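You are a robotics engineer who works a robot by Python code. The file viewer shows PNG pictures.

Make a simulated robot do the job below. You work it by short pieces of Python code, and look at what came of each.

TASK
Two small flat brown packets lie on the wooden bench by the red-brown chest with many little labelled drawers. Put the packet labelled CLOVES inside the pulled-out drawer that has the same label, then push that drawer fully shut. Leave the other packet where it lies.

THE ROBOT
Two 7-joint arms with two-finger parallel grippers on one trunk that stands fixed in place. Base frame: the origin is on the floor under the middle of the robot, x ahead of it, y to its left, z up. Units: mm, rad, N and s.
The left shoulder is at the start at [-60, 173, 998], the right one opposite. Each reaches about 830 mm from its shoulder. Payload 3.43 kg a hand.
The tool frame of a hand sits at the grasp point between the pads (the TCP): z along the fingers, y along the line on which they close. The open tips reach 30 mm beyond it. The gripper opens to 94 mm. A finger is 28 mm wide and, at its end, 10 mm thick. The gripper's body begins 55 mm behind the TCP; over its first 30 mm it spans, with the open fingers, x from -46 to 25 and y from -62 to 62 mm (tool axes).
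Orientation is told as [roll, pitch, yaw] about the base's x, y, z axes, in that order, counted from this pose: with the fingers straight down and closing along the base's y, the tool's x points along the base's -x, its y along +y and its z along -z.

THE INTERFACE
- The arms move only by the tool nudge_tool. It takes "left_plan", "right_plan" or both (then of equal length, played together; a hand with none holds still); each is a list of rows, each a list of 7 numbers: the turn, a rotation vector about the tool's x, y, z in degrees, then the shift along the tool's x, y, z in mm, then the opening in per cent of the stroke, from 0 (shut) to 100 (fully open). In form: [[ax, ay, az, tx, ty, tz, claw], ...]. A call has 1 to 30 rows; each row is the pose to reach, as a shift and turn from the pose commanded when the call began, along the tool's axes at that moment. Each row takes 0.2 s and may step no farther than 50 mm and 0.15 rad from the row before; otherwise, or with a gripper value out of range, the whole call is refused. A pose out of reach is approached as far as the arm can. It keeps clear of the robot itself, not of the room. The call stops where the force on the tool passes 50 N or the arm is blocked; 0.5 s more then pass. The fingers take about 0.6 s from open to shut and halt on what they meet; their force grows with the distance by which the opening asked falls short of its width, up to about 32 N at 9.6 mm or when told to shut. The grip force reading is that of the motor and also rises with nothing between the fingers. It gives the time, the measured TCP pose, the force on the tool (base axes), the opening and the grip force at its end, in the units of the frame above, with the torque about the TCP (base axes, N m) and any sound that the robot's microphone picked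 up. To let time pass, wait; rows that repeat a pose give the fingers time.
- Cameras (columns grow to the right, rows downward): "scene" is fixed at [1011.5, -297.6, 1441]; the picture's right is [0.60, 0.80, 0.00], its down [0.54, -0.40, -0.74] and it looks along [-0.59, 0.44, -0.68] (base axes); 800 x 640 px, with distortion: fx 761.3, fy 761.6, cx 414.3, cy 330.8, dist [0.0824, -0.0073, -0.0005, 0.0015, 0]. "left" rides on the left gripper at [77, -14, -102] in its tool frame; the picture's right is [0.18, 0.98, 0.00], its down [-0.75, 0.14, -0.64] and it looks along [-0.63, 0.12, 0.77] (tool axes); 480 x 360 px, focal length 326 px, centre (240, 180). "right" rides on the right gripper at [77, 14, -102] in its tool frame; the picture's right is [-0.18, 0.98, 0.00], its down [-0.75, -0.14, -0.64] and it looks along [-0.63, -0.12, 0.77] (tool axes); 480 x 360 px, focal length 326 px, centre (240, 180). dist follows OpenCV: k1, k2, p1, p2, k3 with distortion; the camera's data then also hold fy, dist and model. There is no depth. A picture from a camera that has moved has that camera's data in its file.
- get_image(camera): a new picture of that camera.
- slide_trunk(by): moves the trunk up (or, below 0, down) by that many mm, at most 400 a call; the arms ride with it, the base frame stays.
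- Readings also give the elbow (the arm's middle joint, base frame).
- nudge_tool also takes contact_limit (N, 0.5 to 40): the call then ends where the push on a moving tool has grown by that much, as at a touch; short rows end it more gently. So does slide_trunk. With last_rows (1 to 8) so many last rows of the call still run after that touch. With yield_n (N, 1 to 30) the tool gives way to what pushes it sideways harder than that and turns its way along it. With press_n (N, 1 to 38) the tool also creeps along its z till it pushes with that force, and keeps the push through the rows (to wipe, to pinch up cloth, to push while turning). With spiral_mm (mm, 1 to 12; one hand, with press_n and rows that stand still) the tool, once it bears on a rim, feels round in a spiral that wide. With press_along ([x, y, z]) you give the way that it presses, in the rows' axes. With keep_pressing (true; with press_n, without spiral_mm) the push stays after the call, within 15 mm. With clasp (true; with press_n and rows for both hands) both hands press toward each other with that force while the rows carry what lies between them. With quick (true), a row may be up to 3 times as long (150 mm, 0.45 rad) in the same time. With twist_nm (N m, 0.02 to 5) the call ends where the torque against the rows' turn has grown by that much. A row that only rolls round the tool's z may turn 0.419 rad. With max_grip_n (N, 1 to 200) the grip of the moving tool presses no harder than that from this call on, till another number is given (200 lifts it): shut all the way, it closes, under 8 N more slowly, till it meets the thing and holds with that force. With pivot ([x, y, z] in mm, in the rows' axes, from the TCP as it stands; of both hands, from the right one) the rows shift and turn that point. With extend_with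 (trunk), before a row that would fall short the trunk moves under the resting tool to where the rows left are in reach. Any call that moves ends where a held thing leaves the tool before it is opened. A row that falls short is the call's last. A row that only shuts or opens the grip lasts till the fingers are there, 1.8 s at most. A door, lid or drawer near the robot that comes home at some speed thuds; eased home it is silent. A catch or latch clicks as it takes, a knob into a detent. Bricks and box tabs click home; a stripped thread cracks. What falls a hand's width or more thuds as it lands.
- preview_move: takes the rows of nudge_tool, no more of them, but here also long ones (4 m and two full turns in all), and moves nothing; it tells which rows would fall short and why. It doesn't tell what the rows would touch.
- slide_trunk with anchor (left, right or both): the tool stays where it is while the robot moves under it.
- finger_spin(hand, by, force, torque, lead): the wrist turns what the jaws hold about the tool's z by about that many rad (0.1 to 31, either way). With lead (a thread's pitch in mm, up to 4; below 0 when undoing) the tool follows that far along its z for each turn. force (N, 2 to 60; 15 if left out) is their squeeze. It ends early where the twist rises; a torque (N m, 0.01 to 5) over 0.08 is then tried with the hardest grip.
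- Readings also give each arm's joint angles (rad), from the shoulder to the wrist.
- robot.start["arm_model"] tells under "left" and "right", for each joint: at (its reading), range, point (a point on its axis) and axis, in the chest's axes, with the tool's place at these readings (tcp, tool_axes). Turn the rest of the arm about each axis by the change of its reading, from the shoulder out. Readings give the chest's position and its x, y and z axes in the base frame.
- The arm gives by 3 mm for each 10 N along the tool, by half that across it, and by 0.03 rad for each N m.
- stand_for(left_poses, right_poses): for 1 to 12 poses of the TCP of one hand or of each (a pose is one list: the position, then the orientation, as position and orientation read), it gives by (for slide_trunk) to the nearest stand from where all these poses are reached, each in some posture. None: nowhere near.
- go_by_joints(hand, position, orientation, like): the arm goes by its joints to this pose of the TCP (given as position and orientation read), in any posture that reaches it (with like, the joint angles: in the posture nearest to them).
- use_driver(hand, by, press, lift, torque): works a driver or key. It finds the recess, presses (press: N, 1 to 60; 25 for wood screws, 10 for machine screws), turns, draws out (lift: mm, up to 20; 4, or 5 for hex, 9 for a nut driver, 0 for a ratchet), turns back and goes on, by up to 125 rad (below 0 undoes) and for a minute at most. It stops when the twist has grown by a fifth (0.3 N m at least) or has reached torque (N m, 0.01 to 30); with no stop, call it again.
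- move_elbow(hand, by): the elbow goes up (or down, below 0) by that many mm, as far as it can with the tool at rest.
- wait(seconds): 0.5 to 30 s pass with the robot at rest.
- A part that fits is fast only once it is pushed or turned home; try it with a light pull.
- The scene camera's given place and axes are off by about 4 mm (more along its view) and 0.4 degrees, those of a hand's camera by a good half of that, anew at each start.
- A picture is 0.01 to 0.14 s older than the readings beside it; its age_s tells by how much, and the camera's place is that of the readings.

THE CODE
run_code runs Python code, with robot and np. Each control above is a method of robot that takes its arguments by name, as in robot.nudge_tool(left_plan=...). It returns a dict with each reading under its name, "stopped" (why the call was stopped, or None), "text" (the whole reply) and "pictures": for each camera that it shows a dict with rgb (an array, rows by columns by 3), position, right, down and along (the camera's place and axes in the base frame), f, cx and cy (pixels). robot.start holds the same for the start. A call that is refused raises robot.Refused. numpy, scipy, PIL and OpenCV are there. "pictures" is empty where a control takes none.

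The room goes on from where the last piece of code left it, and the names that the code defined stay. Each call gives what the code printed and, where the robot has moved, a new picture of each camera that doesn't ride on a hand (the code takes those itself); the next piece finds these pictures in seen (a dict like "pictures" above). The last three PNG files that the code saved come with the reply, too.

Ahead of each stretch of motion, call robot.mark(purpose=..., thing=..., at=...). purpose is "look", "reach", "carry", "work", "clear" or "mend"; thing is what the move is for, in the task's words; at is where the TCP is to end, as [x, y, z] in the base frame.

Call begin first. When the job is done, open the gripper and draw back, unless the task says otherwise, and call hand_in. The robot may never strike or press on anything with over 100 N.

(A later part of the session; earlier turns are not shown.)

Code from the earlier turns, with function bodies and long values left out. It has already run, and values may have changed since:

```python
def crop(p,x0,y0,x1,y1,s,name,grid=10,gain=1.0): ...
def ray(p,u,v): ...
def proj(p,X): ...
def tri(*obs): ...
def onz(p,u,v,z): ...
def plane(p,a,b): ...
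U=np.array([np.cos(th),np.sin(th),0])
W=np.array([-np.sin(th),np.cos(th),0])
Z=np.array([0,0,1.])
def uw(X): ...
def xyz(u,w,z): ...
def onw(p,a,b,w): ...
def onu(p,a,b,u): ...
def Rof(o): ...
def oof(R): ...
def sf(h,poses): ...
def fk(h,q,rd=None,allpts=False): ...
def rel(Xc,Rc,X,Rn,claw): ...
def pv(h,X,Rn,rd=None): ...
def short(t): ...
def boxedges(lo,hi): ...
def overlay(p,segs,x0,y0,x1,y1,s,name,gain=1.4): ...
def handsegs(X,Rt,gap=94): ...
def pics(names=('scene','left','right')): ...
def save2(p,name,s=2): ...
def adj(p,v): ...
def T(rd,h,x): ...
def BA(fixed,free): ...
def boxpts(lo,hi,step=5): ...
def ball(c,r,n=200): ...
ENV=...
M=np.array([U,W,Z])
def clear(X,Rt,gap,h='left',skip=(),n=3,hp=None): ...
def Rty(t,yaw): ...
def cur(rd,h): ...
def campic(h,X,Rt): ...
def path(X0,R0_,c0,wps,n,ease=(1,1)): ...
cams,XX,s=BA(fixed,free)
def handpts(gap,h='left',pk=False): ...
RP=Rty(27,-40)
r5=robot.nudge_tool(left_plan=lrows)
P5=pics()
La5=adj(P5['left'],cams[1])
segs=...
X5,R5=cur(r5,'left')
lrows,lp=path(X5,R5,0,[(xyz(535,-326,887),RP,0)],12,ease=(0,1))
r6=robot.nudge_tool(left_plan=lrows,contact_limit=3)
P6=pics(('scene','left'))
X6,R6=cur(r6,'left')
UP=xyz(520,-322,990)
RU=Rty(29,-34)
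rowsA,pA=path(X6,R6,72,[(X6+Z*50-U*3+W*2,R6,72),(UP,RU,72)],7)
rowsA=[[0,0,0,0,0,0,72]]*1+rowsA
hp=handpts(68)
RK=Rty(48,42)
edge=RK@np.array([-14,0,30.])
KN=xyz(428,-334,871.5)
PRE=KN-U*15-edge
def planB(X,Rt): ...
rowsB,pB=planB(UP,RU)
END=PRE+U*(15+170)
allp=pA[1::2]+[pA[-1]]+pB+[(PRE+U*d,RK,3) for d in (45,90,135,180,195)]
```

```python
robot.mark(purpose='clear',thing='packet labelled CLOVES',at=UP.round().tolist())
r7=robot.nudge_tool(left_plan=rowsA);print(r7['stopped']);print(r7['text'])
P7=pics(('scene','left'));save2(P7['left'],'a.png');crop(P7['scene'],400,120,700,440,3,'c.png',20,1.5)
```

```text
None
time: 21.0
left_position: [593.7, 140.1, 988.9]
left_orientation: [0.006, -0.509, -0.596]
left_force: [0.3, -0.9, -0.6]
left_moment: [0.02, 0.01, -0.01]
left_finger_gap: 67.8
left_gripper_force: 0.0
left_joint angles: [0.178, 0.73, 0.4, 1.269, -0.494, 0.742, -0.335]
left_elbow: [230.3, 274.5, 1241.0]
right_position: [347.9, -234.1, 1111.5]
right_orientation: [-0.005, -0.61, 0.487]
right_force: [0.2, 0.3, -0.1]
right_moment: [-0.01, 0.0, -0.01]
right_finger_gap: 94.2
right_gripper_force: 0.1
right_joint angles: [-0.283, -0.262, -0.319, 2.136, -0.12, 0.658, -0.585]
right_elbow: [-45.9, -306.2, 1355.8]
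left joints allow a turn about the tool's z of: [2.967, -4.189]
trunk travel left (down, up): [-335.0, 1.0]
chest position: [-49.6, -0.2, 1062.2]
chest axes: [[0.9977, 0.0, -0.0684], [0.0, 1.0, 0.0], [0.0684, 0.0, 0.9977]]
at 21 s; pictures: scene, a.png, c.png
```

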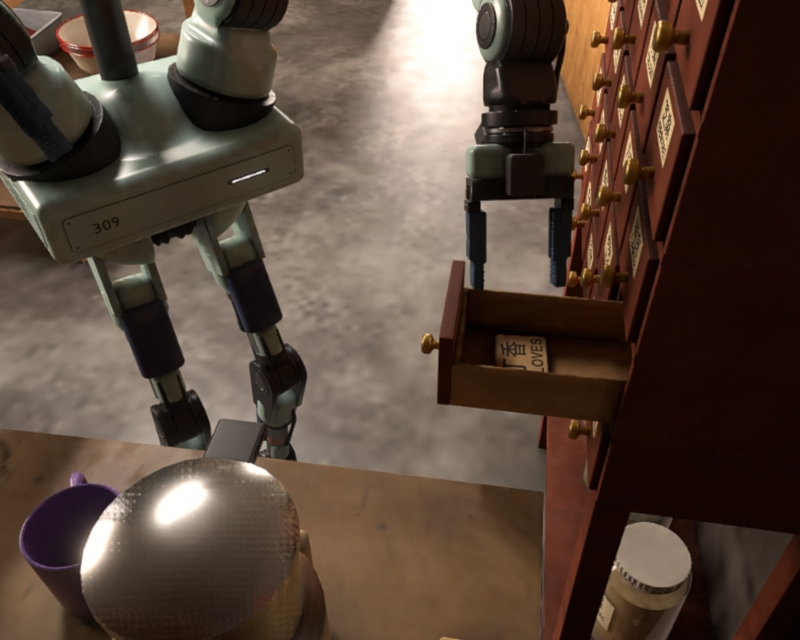

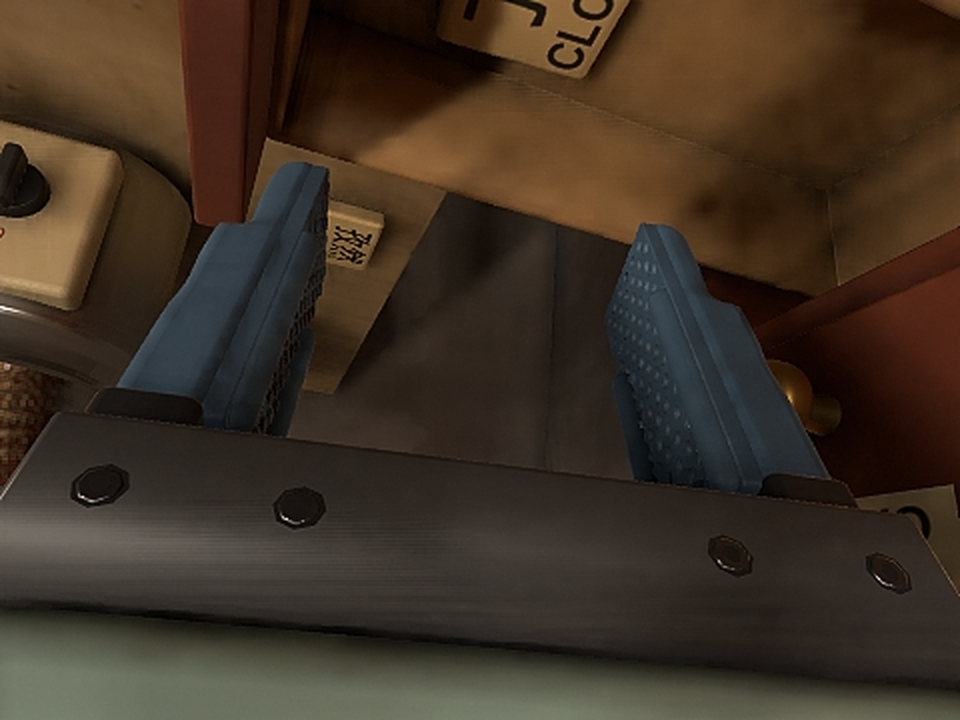

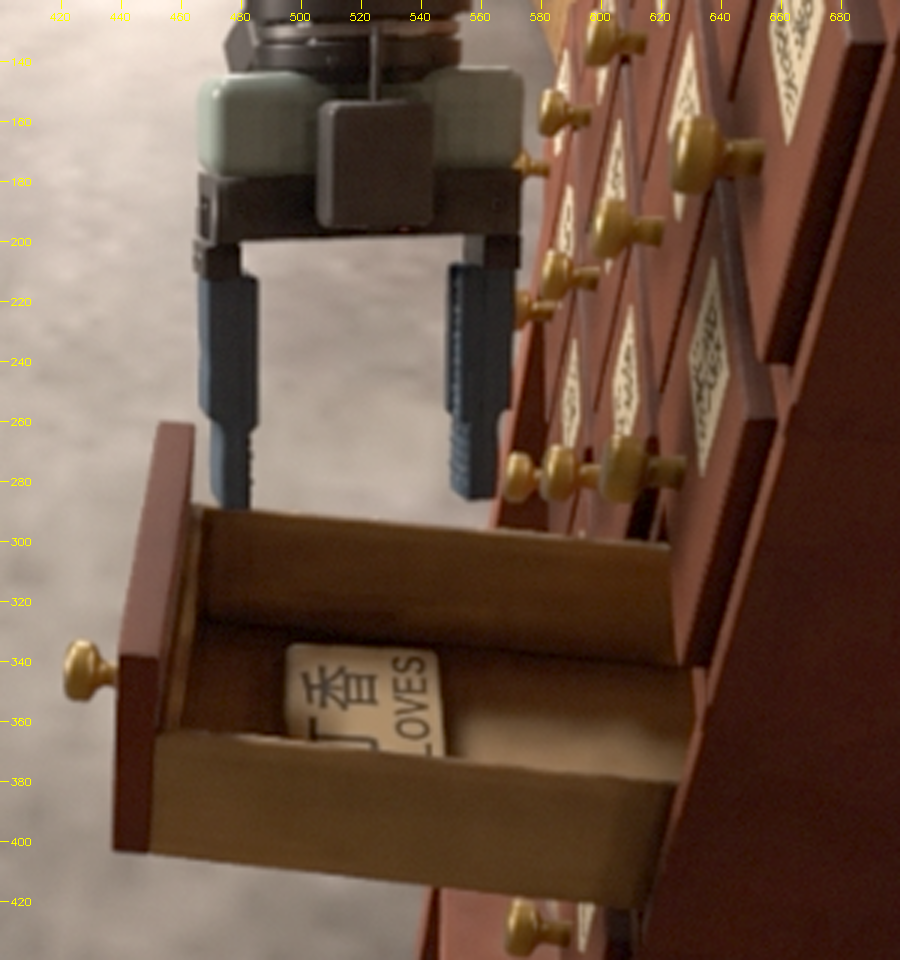

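```python
X7,R7=cur(r7,'left')
rowsB,pB=planB(X7,R7)
print(min(clear(*p[:2],p[2]*.94,n=1)[0] for p in pB))
t=robot.preview_move(left_plan=rowsB)['text'];print(t)
if 'every row' in t:
    robot.mark(purpose='reach',thing='pulled-out drawer labelled CLOVES',at=PRE.round().tolist())
    r8=robot.nudge_tool(left_plan=rowsB);print(r8['stopped']);print(r8['text'])
    P8=pics();save2(P8['left'],'a.png');save2(P8['right'],'b.png');crop(P8['scene'],320,250,500,430,5,'c.png',20,1.5)
```

```text
max step 27.7 mm 0.112 rad
(14.4, 'fing', 'knob')
every row is in reach
None
time: 24.6
left_position: [506.2, 36.0, 881.6]
left_orientation: [-0.001, -0.835, 0.732]
left_force: [-0.1, 0.5, 0.1]
left_moment: [0.01, -0.02, -0.02]
left_finger_gap: 3.2
left_gripper_force: 0.0
left_joint angles: [-0.927, 1.122, -0.637, 1.627, -1.045, 0.663, 2.168]
left_elbow: [191.4, -2.3, 1232.9]
right_position: [348.0, -234.2, 1111.6]
right_orientation: [-0.005, -0.61, 0.487]
right_force: [-0.2, -0.1, 0.1]
right_moment: [-0.03, 0.01, 0.02]
right_finger_gap: 94.2
right_gripper_force: 0.0
right_joint angles: [-0.283, -0.262, -0.319, 2.138, -0.12, 0.658, -0.583]
right_elbow: [-45.9, -306.2, 1355.8]
left joints allow a turn about the tool's z of: [5.236, -2.443]
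trunk travel left (down, up): [-335.0, 1.0]
chest position: [-49.6, -0.2, 1062.2]
chest axes: [[0.9977, 0.0, -0.0683], [0.0, 1.0, 0.0], [0.0683, 0.0, 0.9977]]
at 25 s; pictures: scene, a.png, b.png, c.png
```

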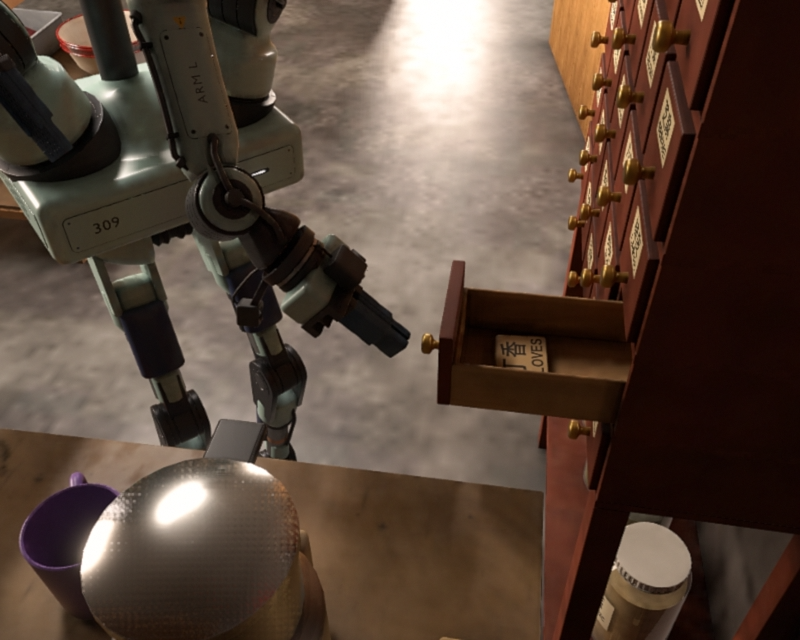

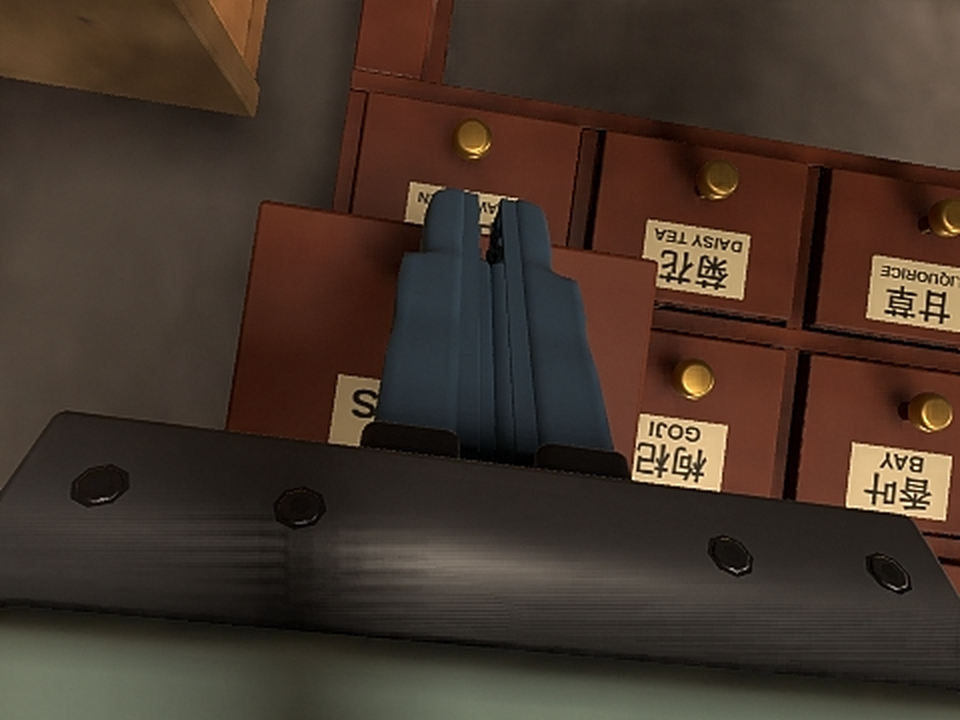

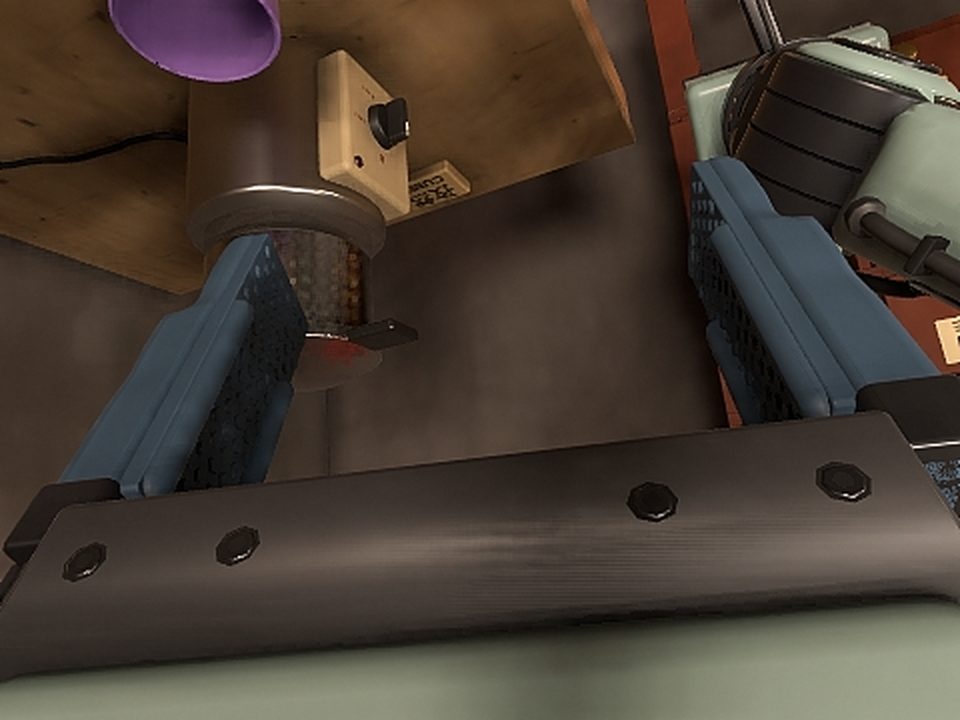

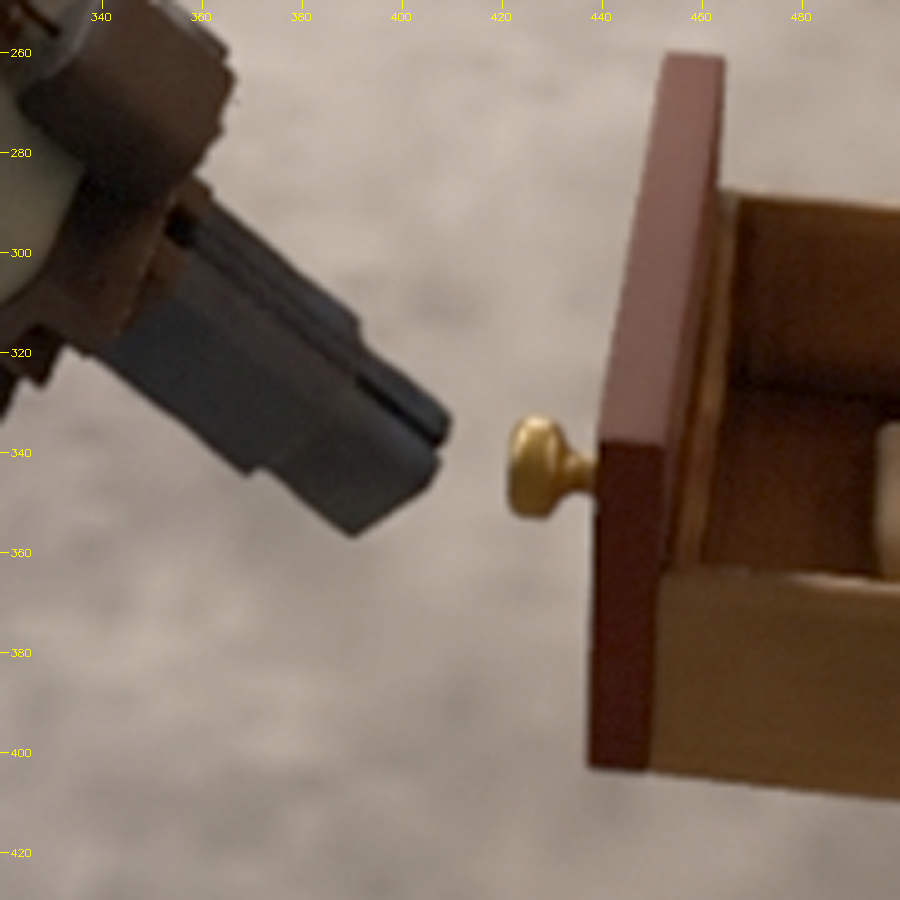

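```python
X8,R8=cur(r8,'left')
HOME=xyz(598,-334,871)-edge
rows,pp=path(X8,R8,3,[(X8+U*14-Z*1,RK,3),(HOME-U*15,RK,3)],16)
print([uw(p[0]).tolist() for p in pp])
t=robot.preview_move(left_plan=rows)['text'];print(t)
if 'every row' in t and max(abs(p[0][2]-HOME[2]) for p in pp)<4:
    robot.mark(purpose='work',thing='pulled-out drawer labelled CLOVES',at=HOME.round().tolist())
    r9=robot.nudge_tool(left_plan=rows);print(r9['stopped']);print(r9['text'])
    P9=pics(('scene','left'));save2(P9['left'],'a.png');crop(P9['scene'],500,230,700,500,4,'c.png',20,1.6)
```

```text
max step 13.7 mm 0.002 rad
[[385.6, -332.5, 881.4], [392.1, -332.5, 881.0], [402.1, -332.5, 880.3], [414.5, -332.5, 879.7], [428.2, -332.5, 879.2], [441.9, -332.5, 878.8], [455.6, -332.5, 878.7], [469.3, -332.4, 878.7], [483.0, -332.4, 878.8], [496.8, -332.4, 879.1], [510.5, -332.4, 879.4], [523.6, -332.4, 879.8], [535.0, -332.4, 880.1], [543.9, -332.4, 880.4], [549.5, -332.3, 880.6], [551.4, -332.3, 880.7]]
every row is in reach
None
time: 28.5
left_position: [622.2, 155.7, 881.1]
left_orientation: [0.002, -0.832, 0.736]
left_force: [0.3, -0.7, 0.3]
left_moment: [-0.06, 0.02, -0.01]
left_finger_gap: 3.2
left_gripper_force: 0.0
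left_joint angles: [-0.525, 1.15, -0.597, 1.241, -1.007, 0.604, 1.805]
left_elbow: [263.6, 81.2, 1188.2]
right_position: [347.9, -234.2, 1111.5]
right_orientation: [-0.005, -0.61, 0.487]
right_force: [0.6, -0.8, -0.2]
right_moment: [0.02, 0.03, -0.01]
right_finger_gap: 94.2
right_gripper_force: 0.1
right_joint angles: [-0.283, -0.262, -0.319, 2.138, -0.12, 0.658, -0.585]
right_elbow: [-45.9, -306.2, 1355.8]
left joints allow a turn about the tool's z of: [4.887, -2.443]
trunk travel left (down, up): [-335.0, 1.0]
chest position: [-49.6, -0.3, 1062.2]
chest axes: [[0.9977, 0.0, -0.0683], [0.0, 1.0, 0.0], [0.0683, 0.0, 0.9977]]
at 29 s; pictures: scene, a.png, c.png
```

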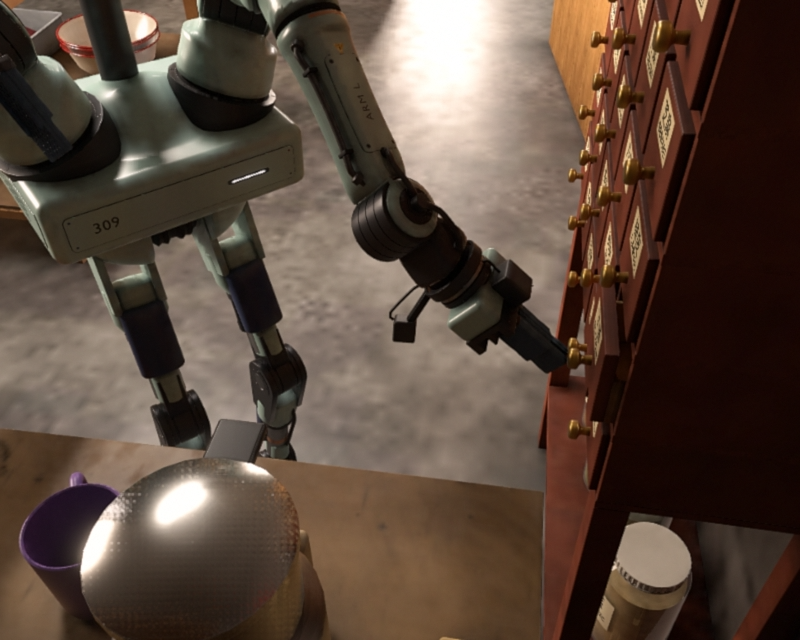

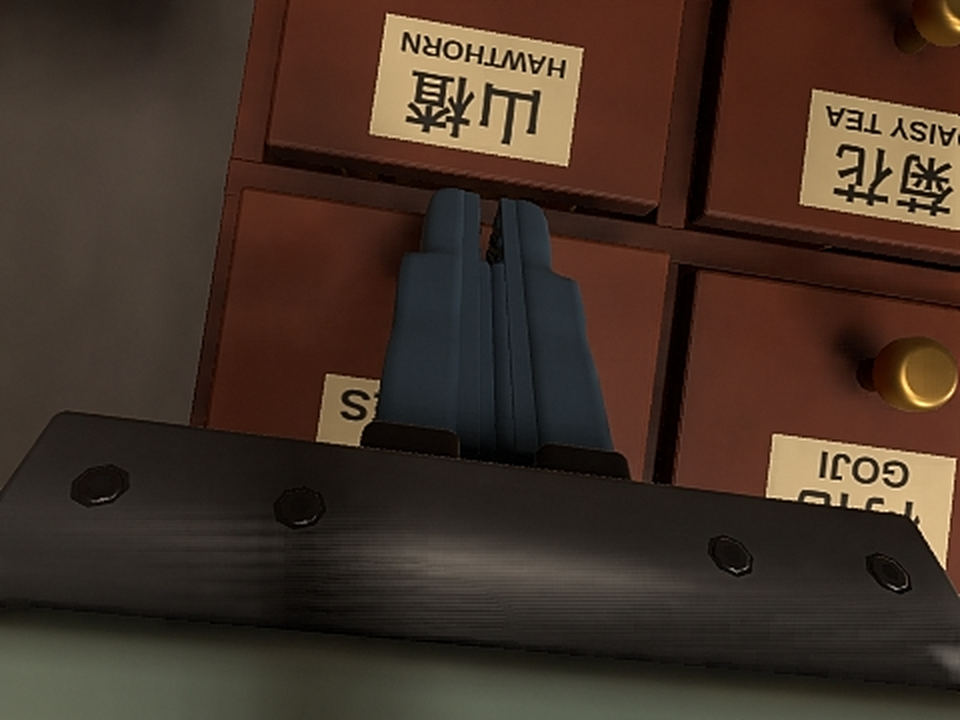

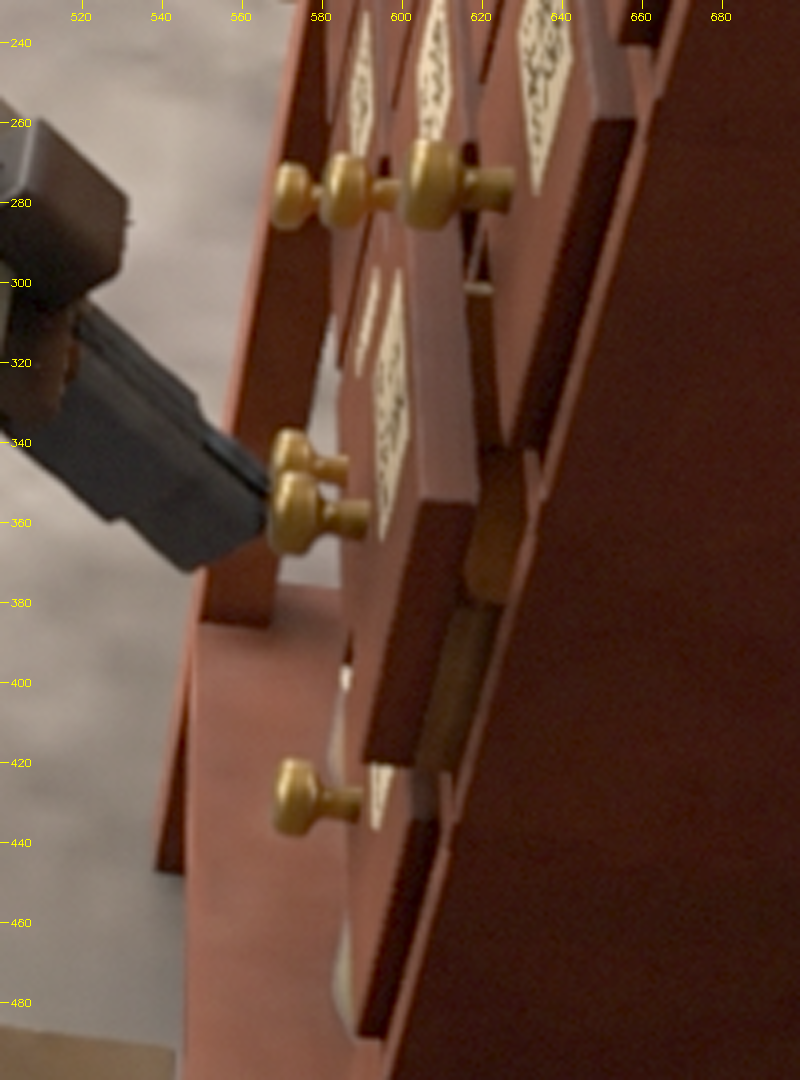

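```python
X9,R9=cur(r9,'left')
rows=[[float(v) for v in rel(X9,R9,X9+U*d,R9,3)] for d in (3,7,10.5,13,15,17,19,21,23,25)]
r10=robot.nudge_tool(left_plan=rows,contact_limit=7);print(r10['stopped']);print(r10['text'])
print(uw(cur(r10,'left')[0]),uw(HOME))
P10=pics(('scene','left'));save2(P10['left'],'a.png');crop(P10['scene'],500,230,700,500,4,'c.png',20,1.6)
```

```text
stopped in row 9 (left hand): the force on the tool changed by as much as was asked; the commanded pose now lies on the row's line, as far along as the tool got
time: 30.9
left_position: [635.4, 165.7, 881.2]
left_orientation: [0.002, -0.832, 0.738]
left_force: [-0.2, -0.6, 0.3]
left_moment: [0.02, 0.0, -0.02]
left_finger_gap: 3.2
left_gripper_force: 0.2
left_joint angles: [-0.48, 1.166, -0.576, 1.171, -0.986, 0.618, 1.749]
left_elbow: [272.8, 91.3, 1178.5]
right_position: [347.8, -234.3, 1111.6]
right_orientation: [-0.005, -0.61, 0.487]
right_force: [-0.2, -0.1, -0.5]
right_moment: [0.01, 0.02, -0.02]
right_finger_gap: 94.2
right_gripper_force: 0.1
right_joint angles: [-0.283, -0.262, -0.319, 2.138, -0.12, 0.658, -0.585]
right_elbow: [-46.2, -307.8, 1355.7]
left joints allow a turn about the tool's z of: [4.887, -2.443]
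trunk travel left (down, up): [-335.0, 1.0]
chest position: [-49.6, -0.4, 1062.3]
chest axes: [[0.9977, 0.0, -0.068], [0.0, 1.0, 0.0002], [0.068, -0.0002, 0.9977]]
stopped in row 9 (left hand): the force on the tool changed by as much as was asked; the commanded pose now lies on the row's line, as far along as the tool got
[ 566.5 -332.1  881.2] [ 566.4 -332.3  880.7]
at 31 s; pictures: scene, a.png, c.png
```

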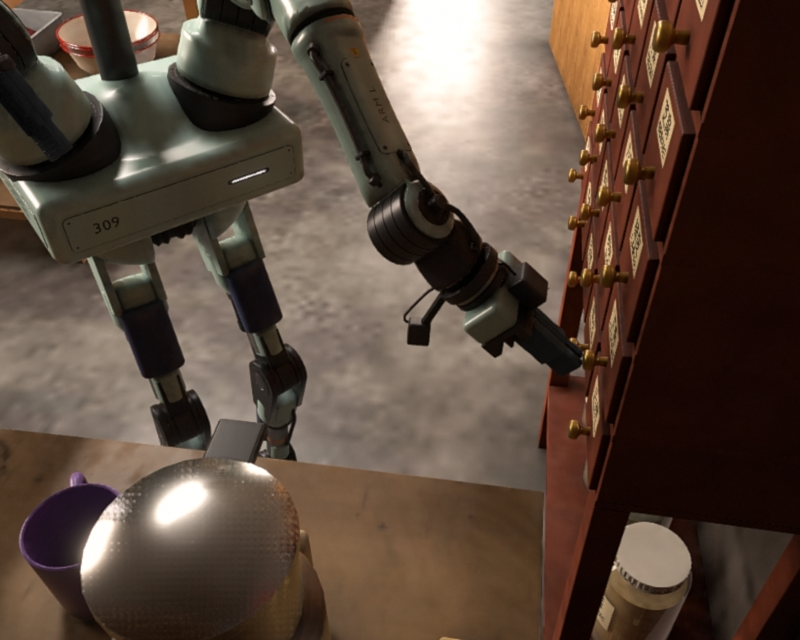

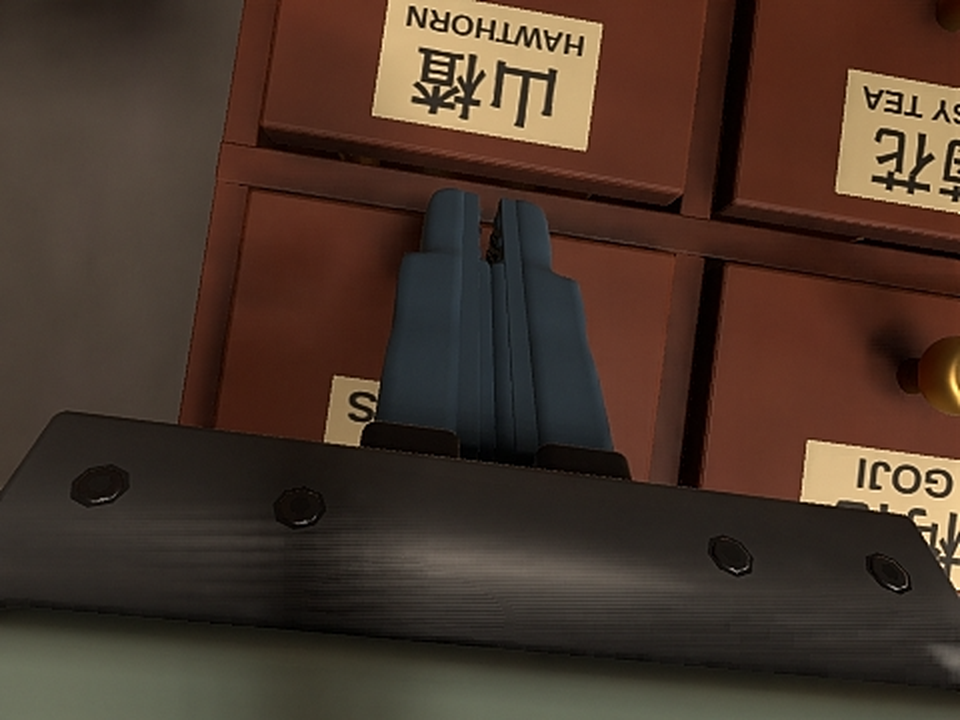

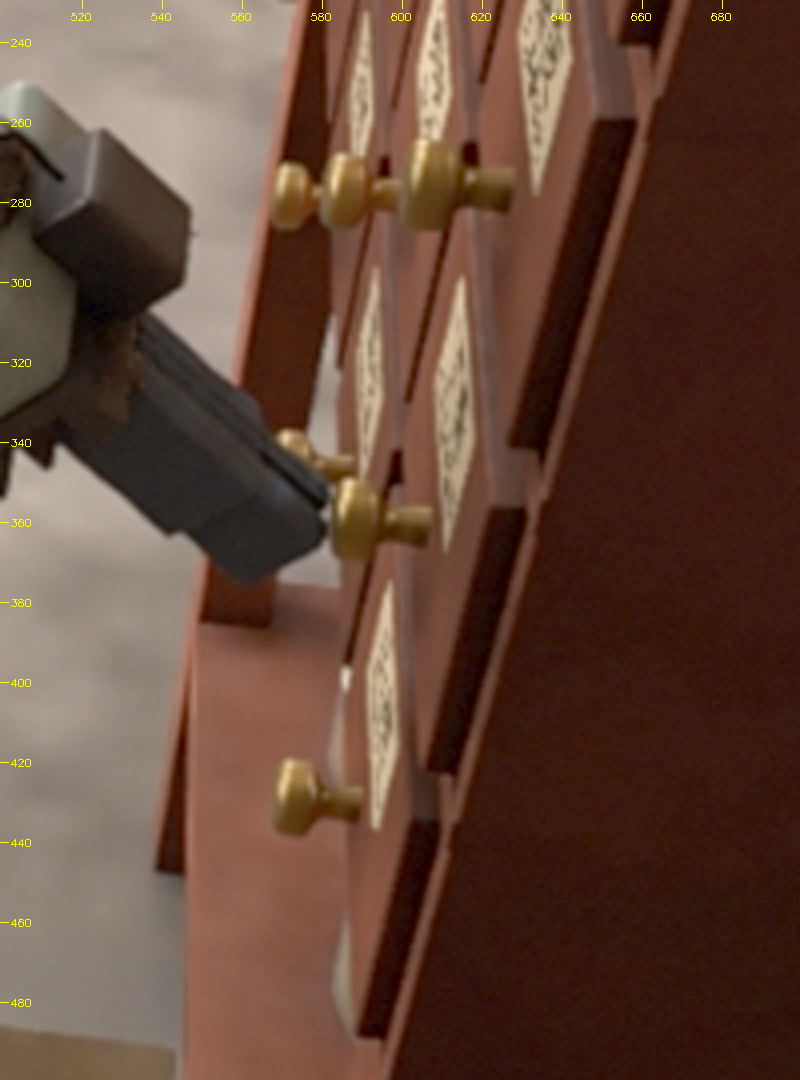

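```python
X10,R10=cur(r10,'left')
OUT=xyz(435,-315,950)
rows,pp=path(X10,R10,3,[(X10-U*40+Z*10,R10,25),(OUT,Rty(42,32),100)],8)
t=robot.preview_move(left_plan=rows)['text'];print(t)
if 'every row' in t:
    robot.mark(purpose='clear',thing='drawer labelled CLOVES',at=OUT.round().tolist())
    r11=robot.nudge_tool(left_plan=rows);print(r11['stopped']);print(r11['text'])
    P11=pics();save2(P11['left'],'a.png');save2(P11['right'],'b.png');crop(P11['scene'],500,230,700,500,4,'c.png',20,1.6)
```

```text
max step 24.7 mm 0.056 rad
every row is in reach
None
time: 33.0
left_position: [530.3, 83.9, 950.5]
left_orientation: [0.002, -0.739, 0.55]
left_force: [-0.1, -0.4, -1.0]
left_moment: [0.0, 0.0, 0.05]
left_finger_gap: 94.0
left_gripper_force: 0.1
left_joint angles: [-0.826, 0.84, -0.621, 1.696, -1.066, 0.546, 1.803]
left_elbow: [184.4, 74.2, 1290.5]
right_position: [348.0, -234.2, 1111.5]
right_orientation: [-0.005, -0.61, 0.487]
right_force: [0.8, -0.5, -0.3]
right_moment: [-0.02, -0.04, -0.03]
right_finger_gap: 94.2
right_gripper_force: 0.1
right_joint angles: [-0.283, -0.262, -0.319, 2.138, -0.12, 0.658, -0.585]
right_elbow: [-47.5, -307.2, 1357.0]
left joints allow a turn about the tool's z of: [4.887, -2.967]
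trunk travel left (down, up): [-335.0, 1.0]
chest position: [-49.5, -0.2, 1062.2]
chest axes: [[0.9977, 0.0, -0.0683], [0.0, 1.0, 0.0], [0.0683, 0.0, 0.9977]]
at 33 s; pictures: scene, a.png, b.png, c.png
```

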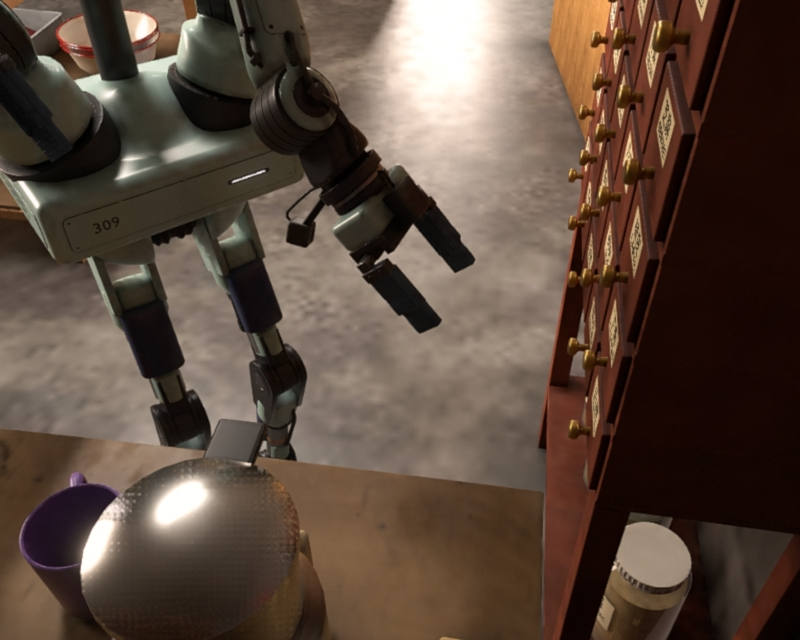

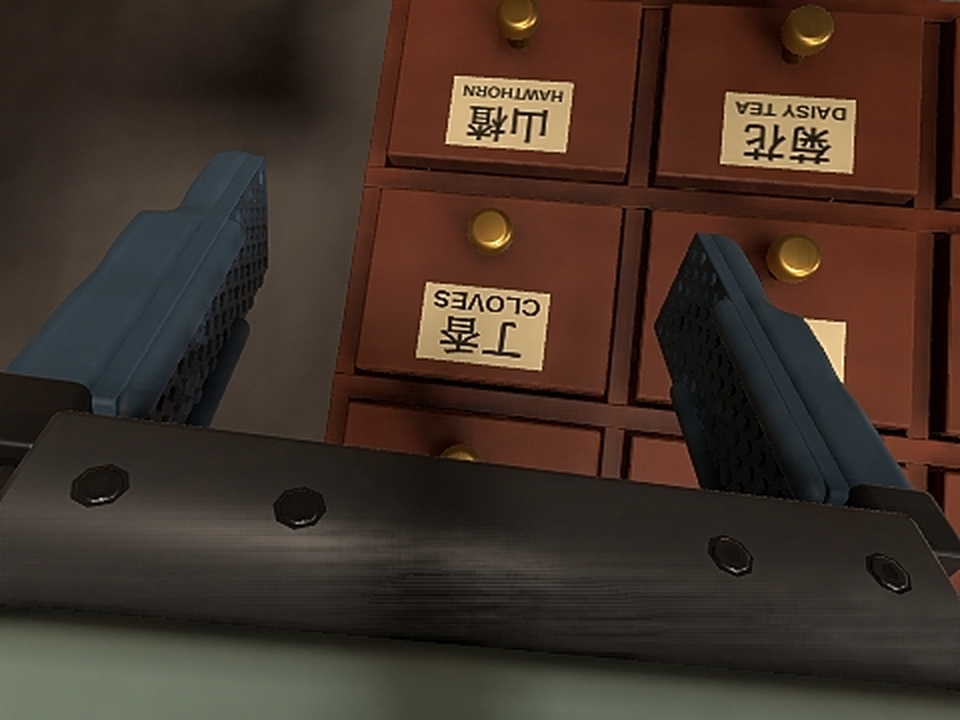

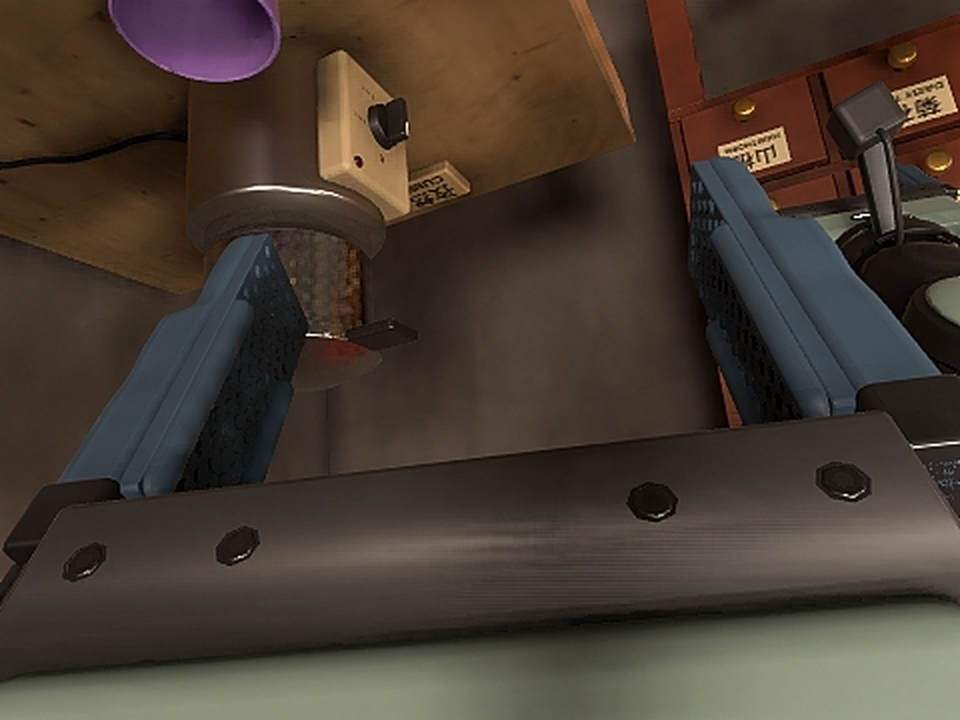

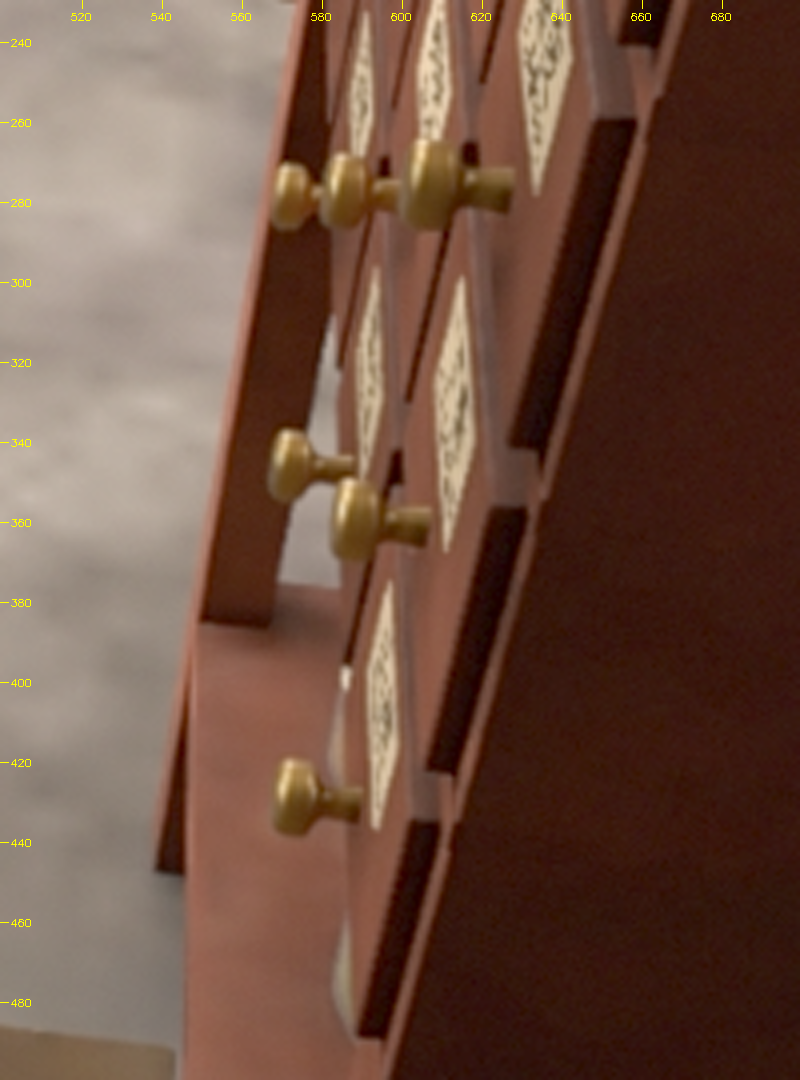

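Request:
hand_in()

```text
Handed in.
```

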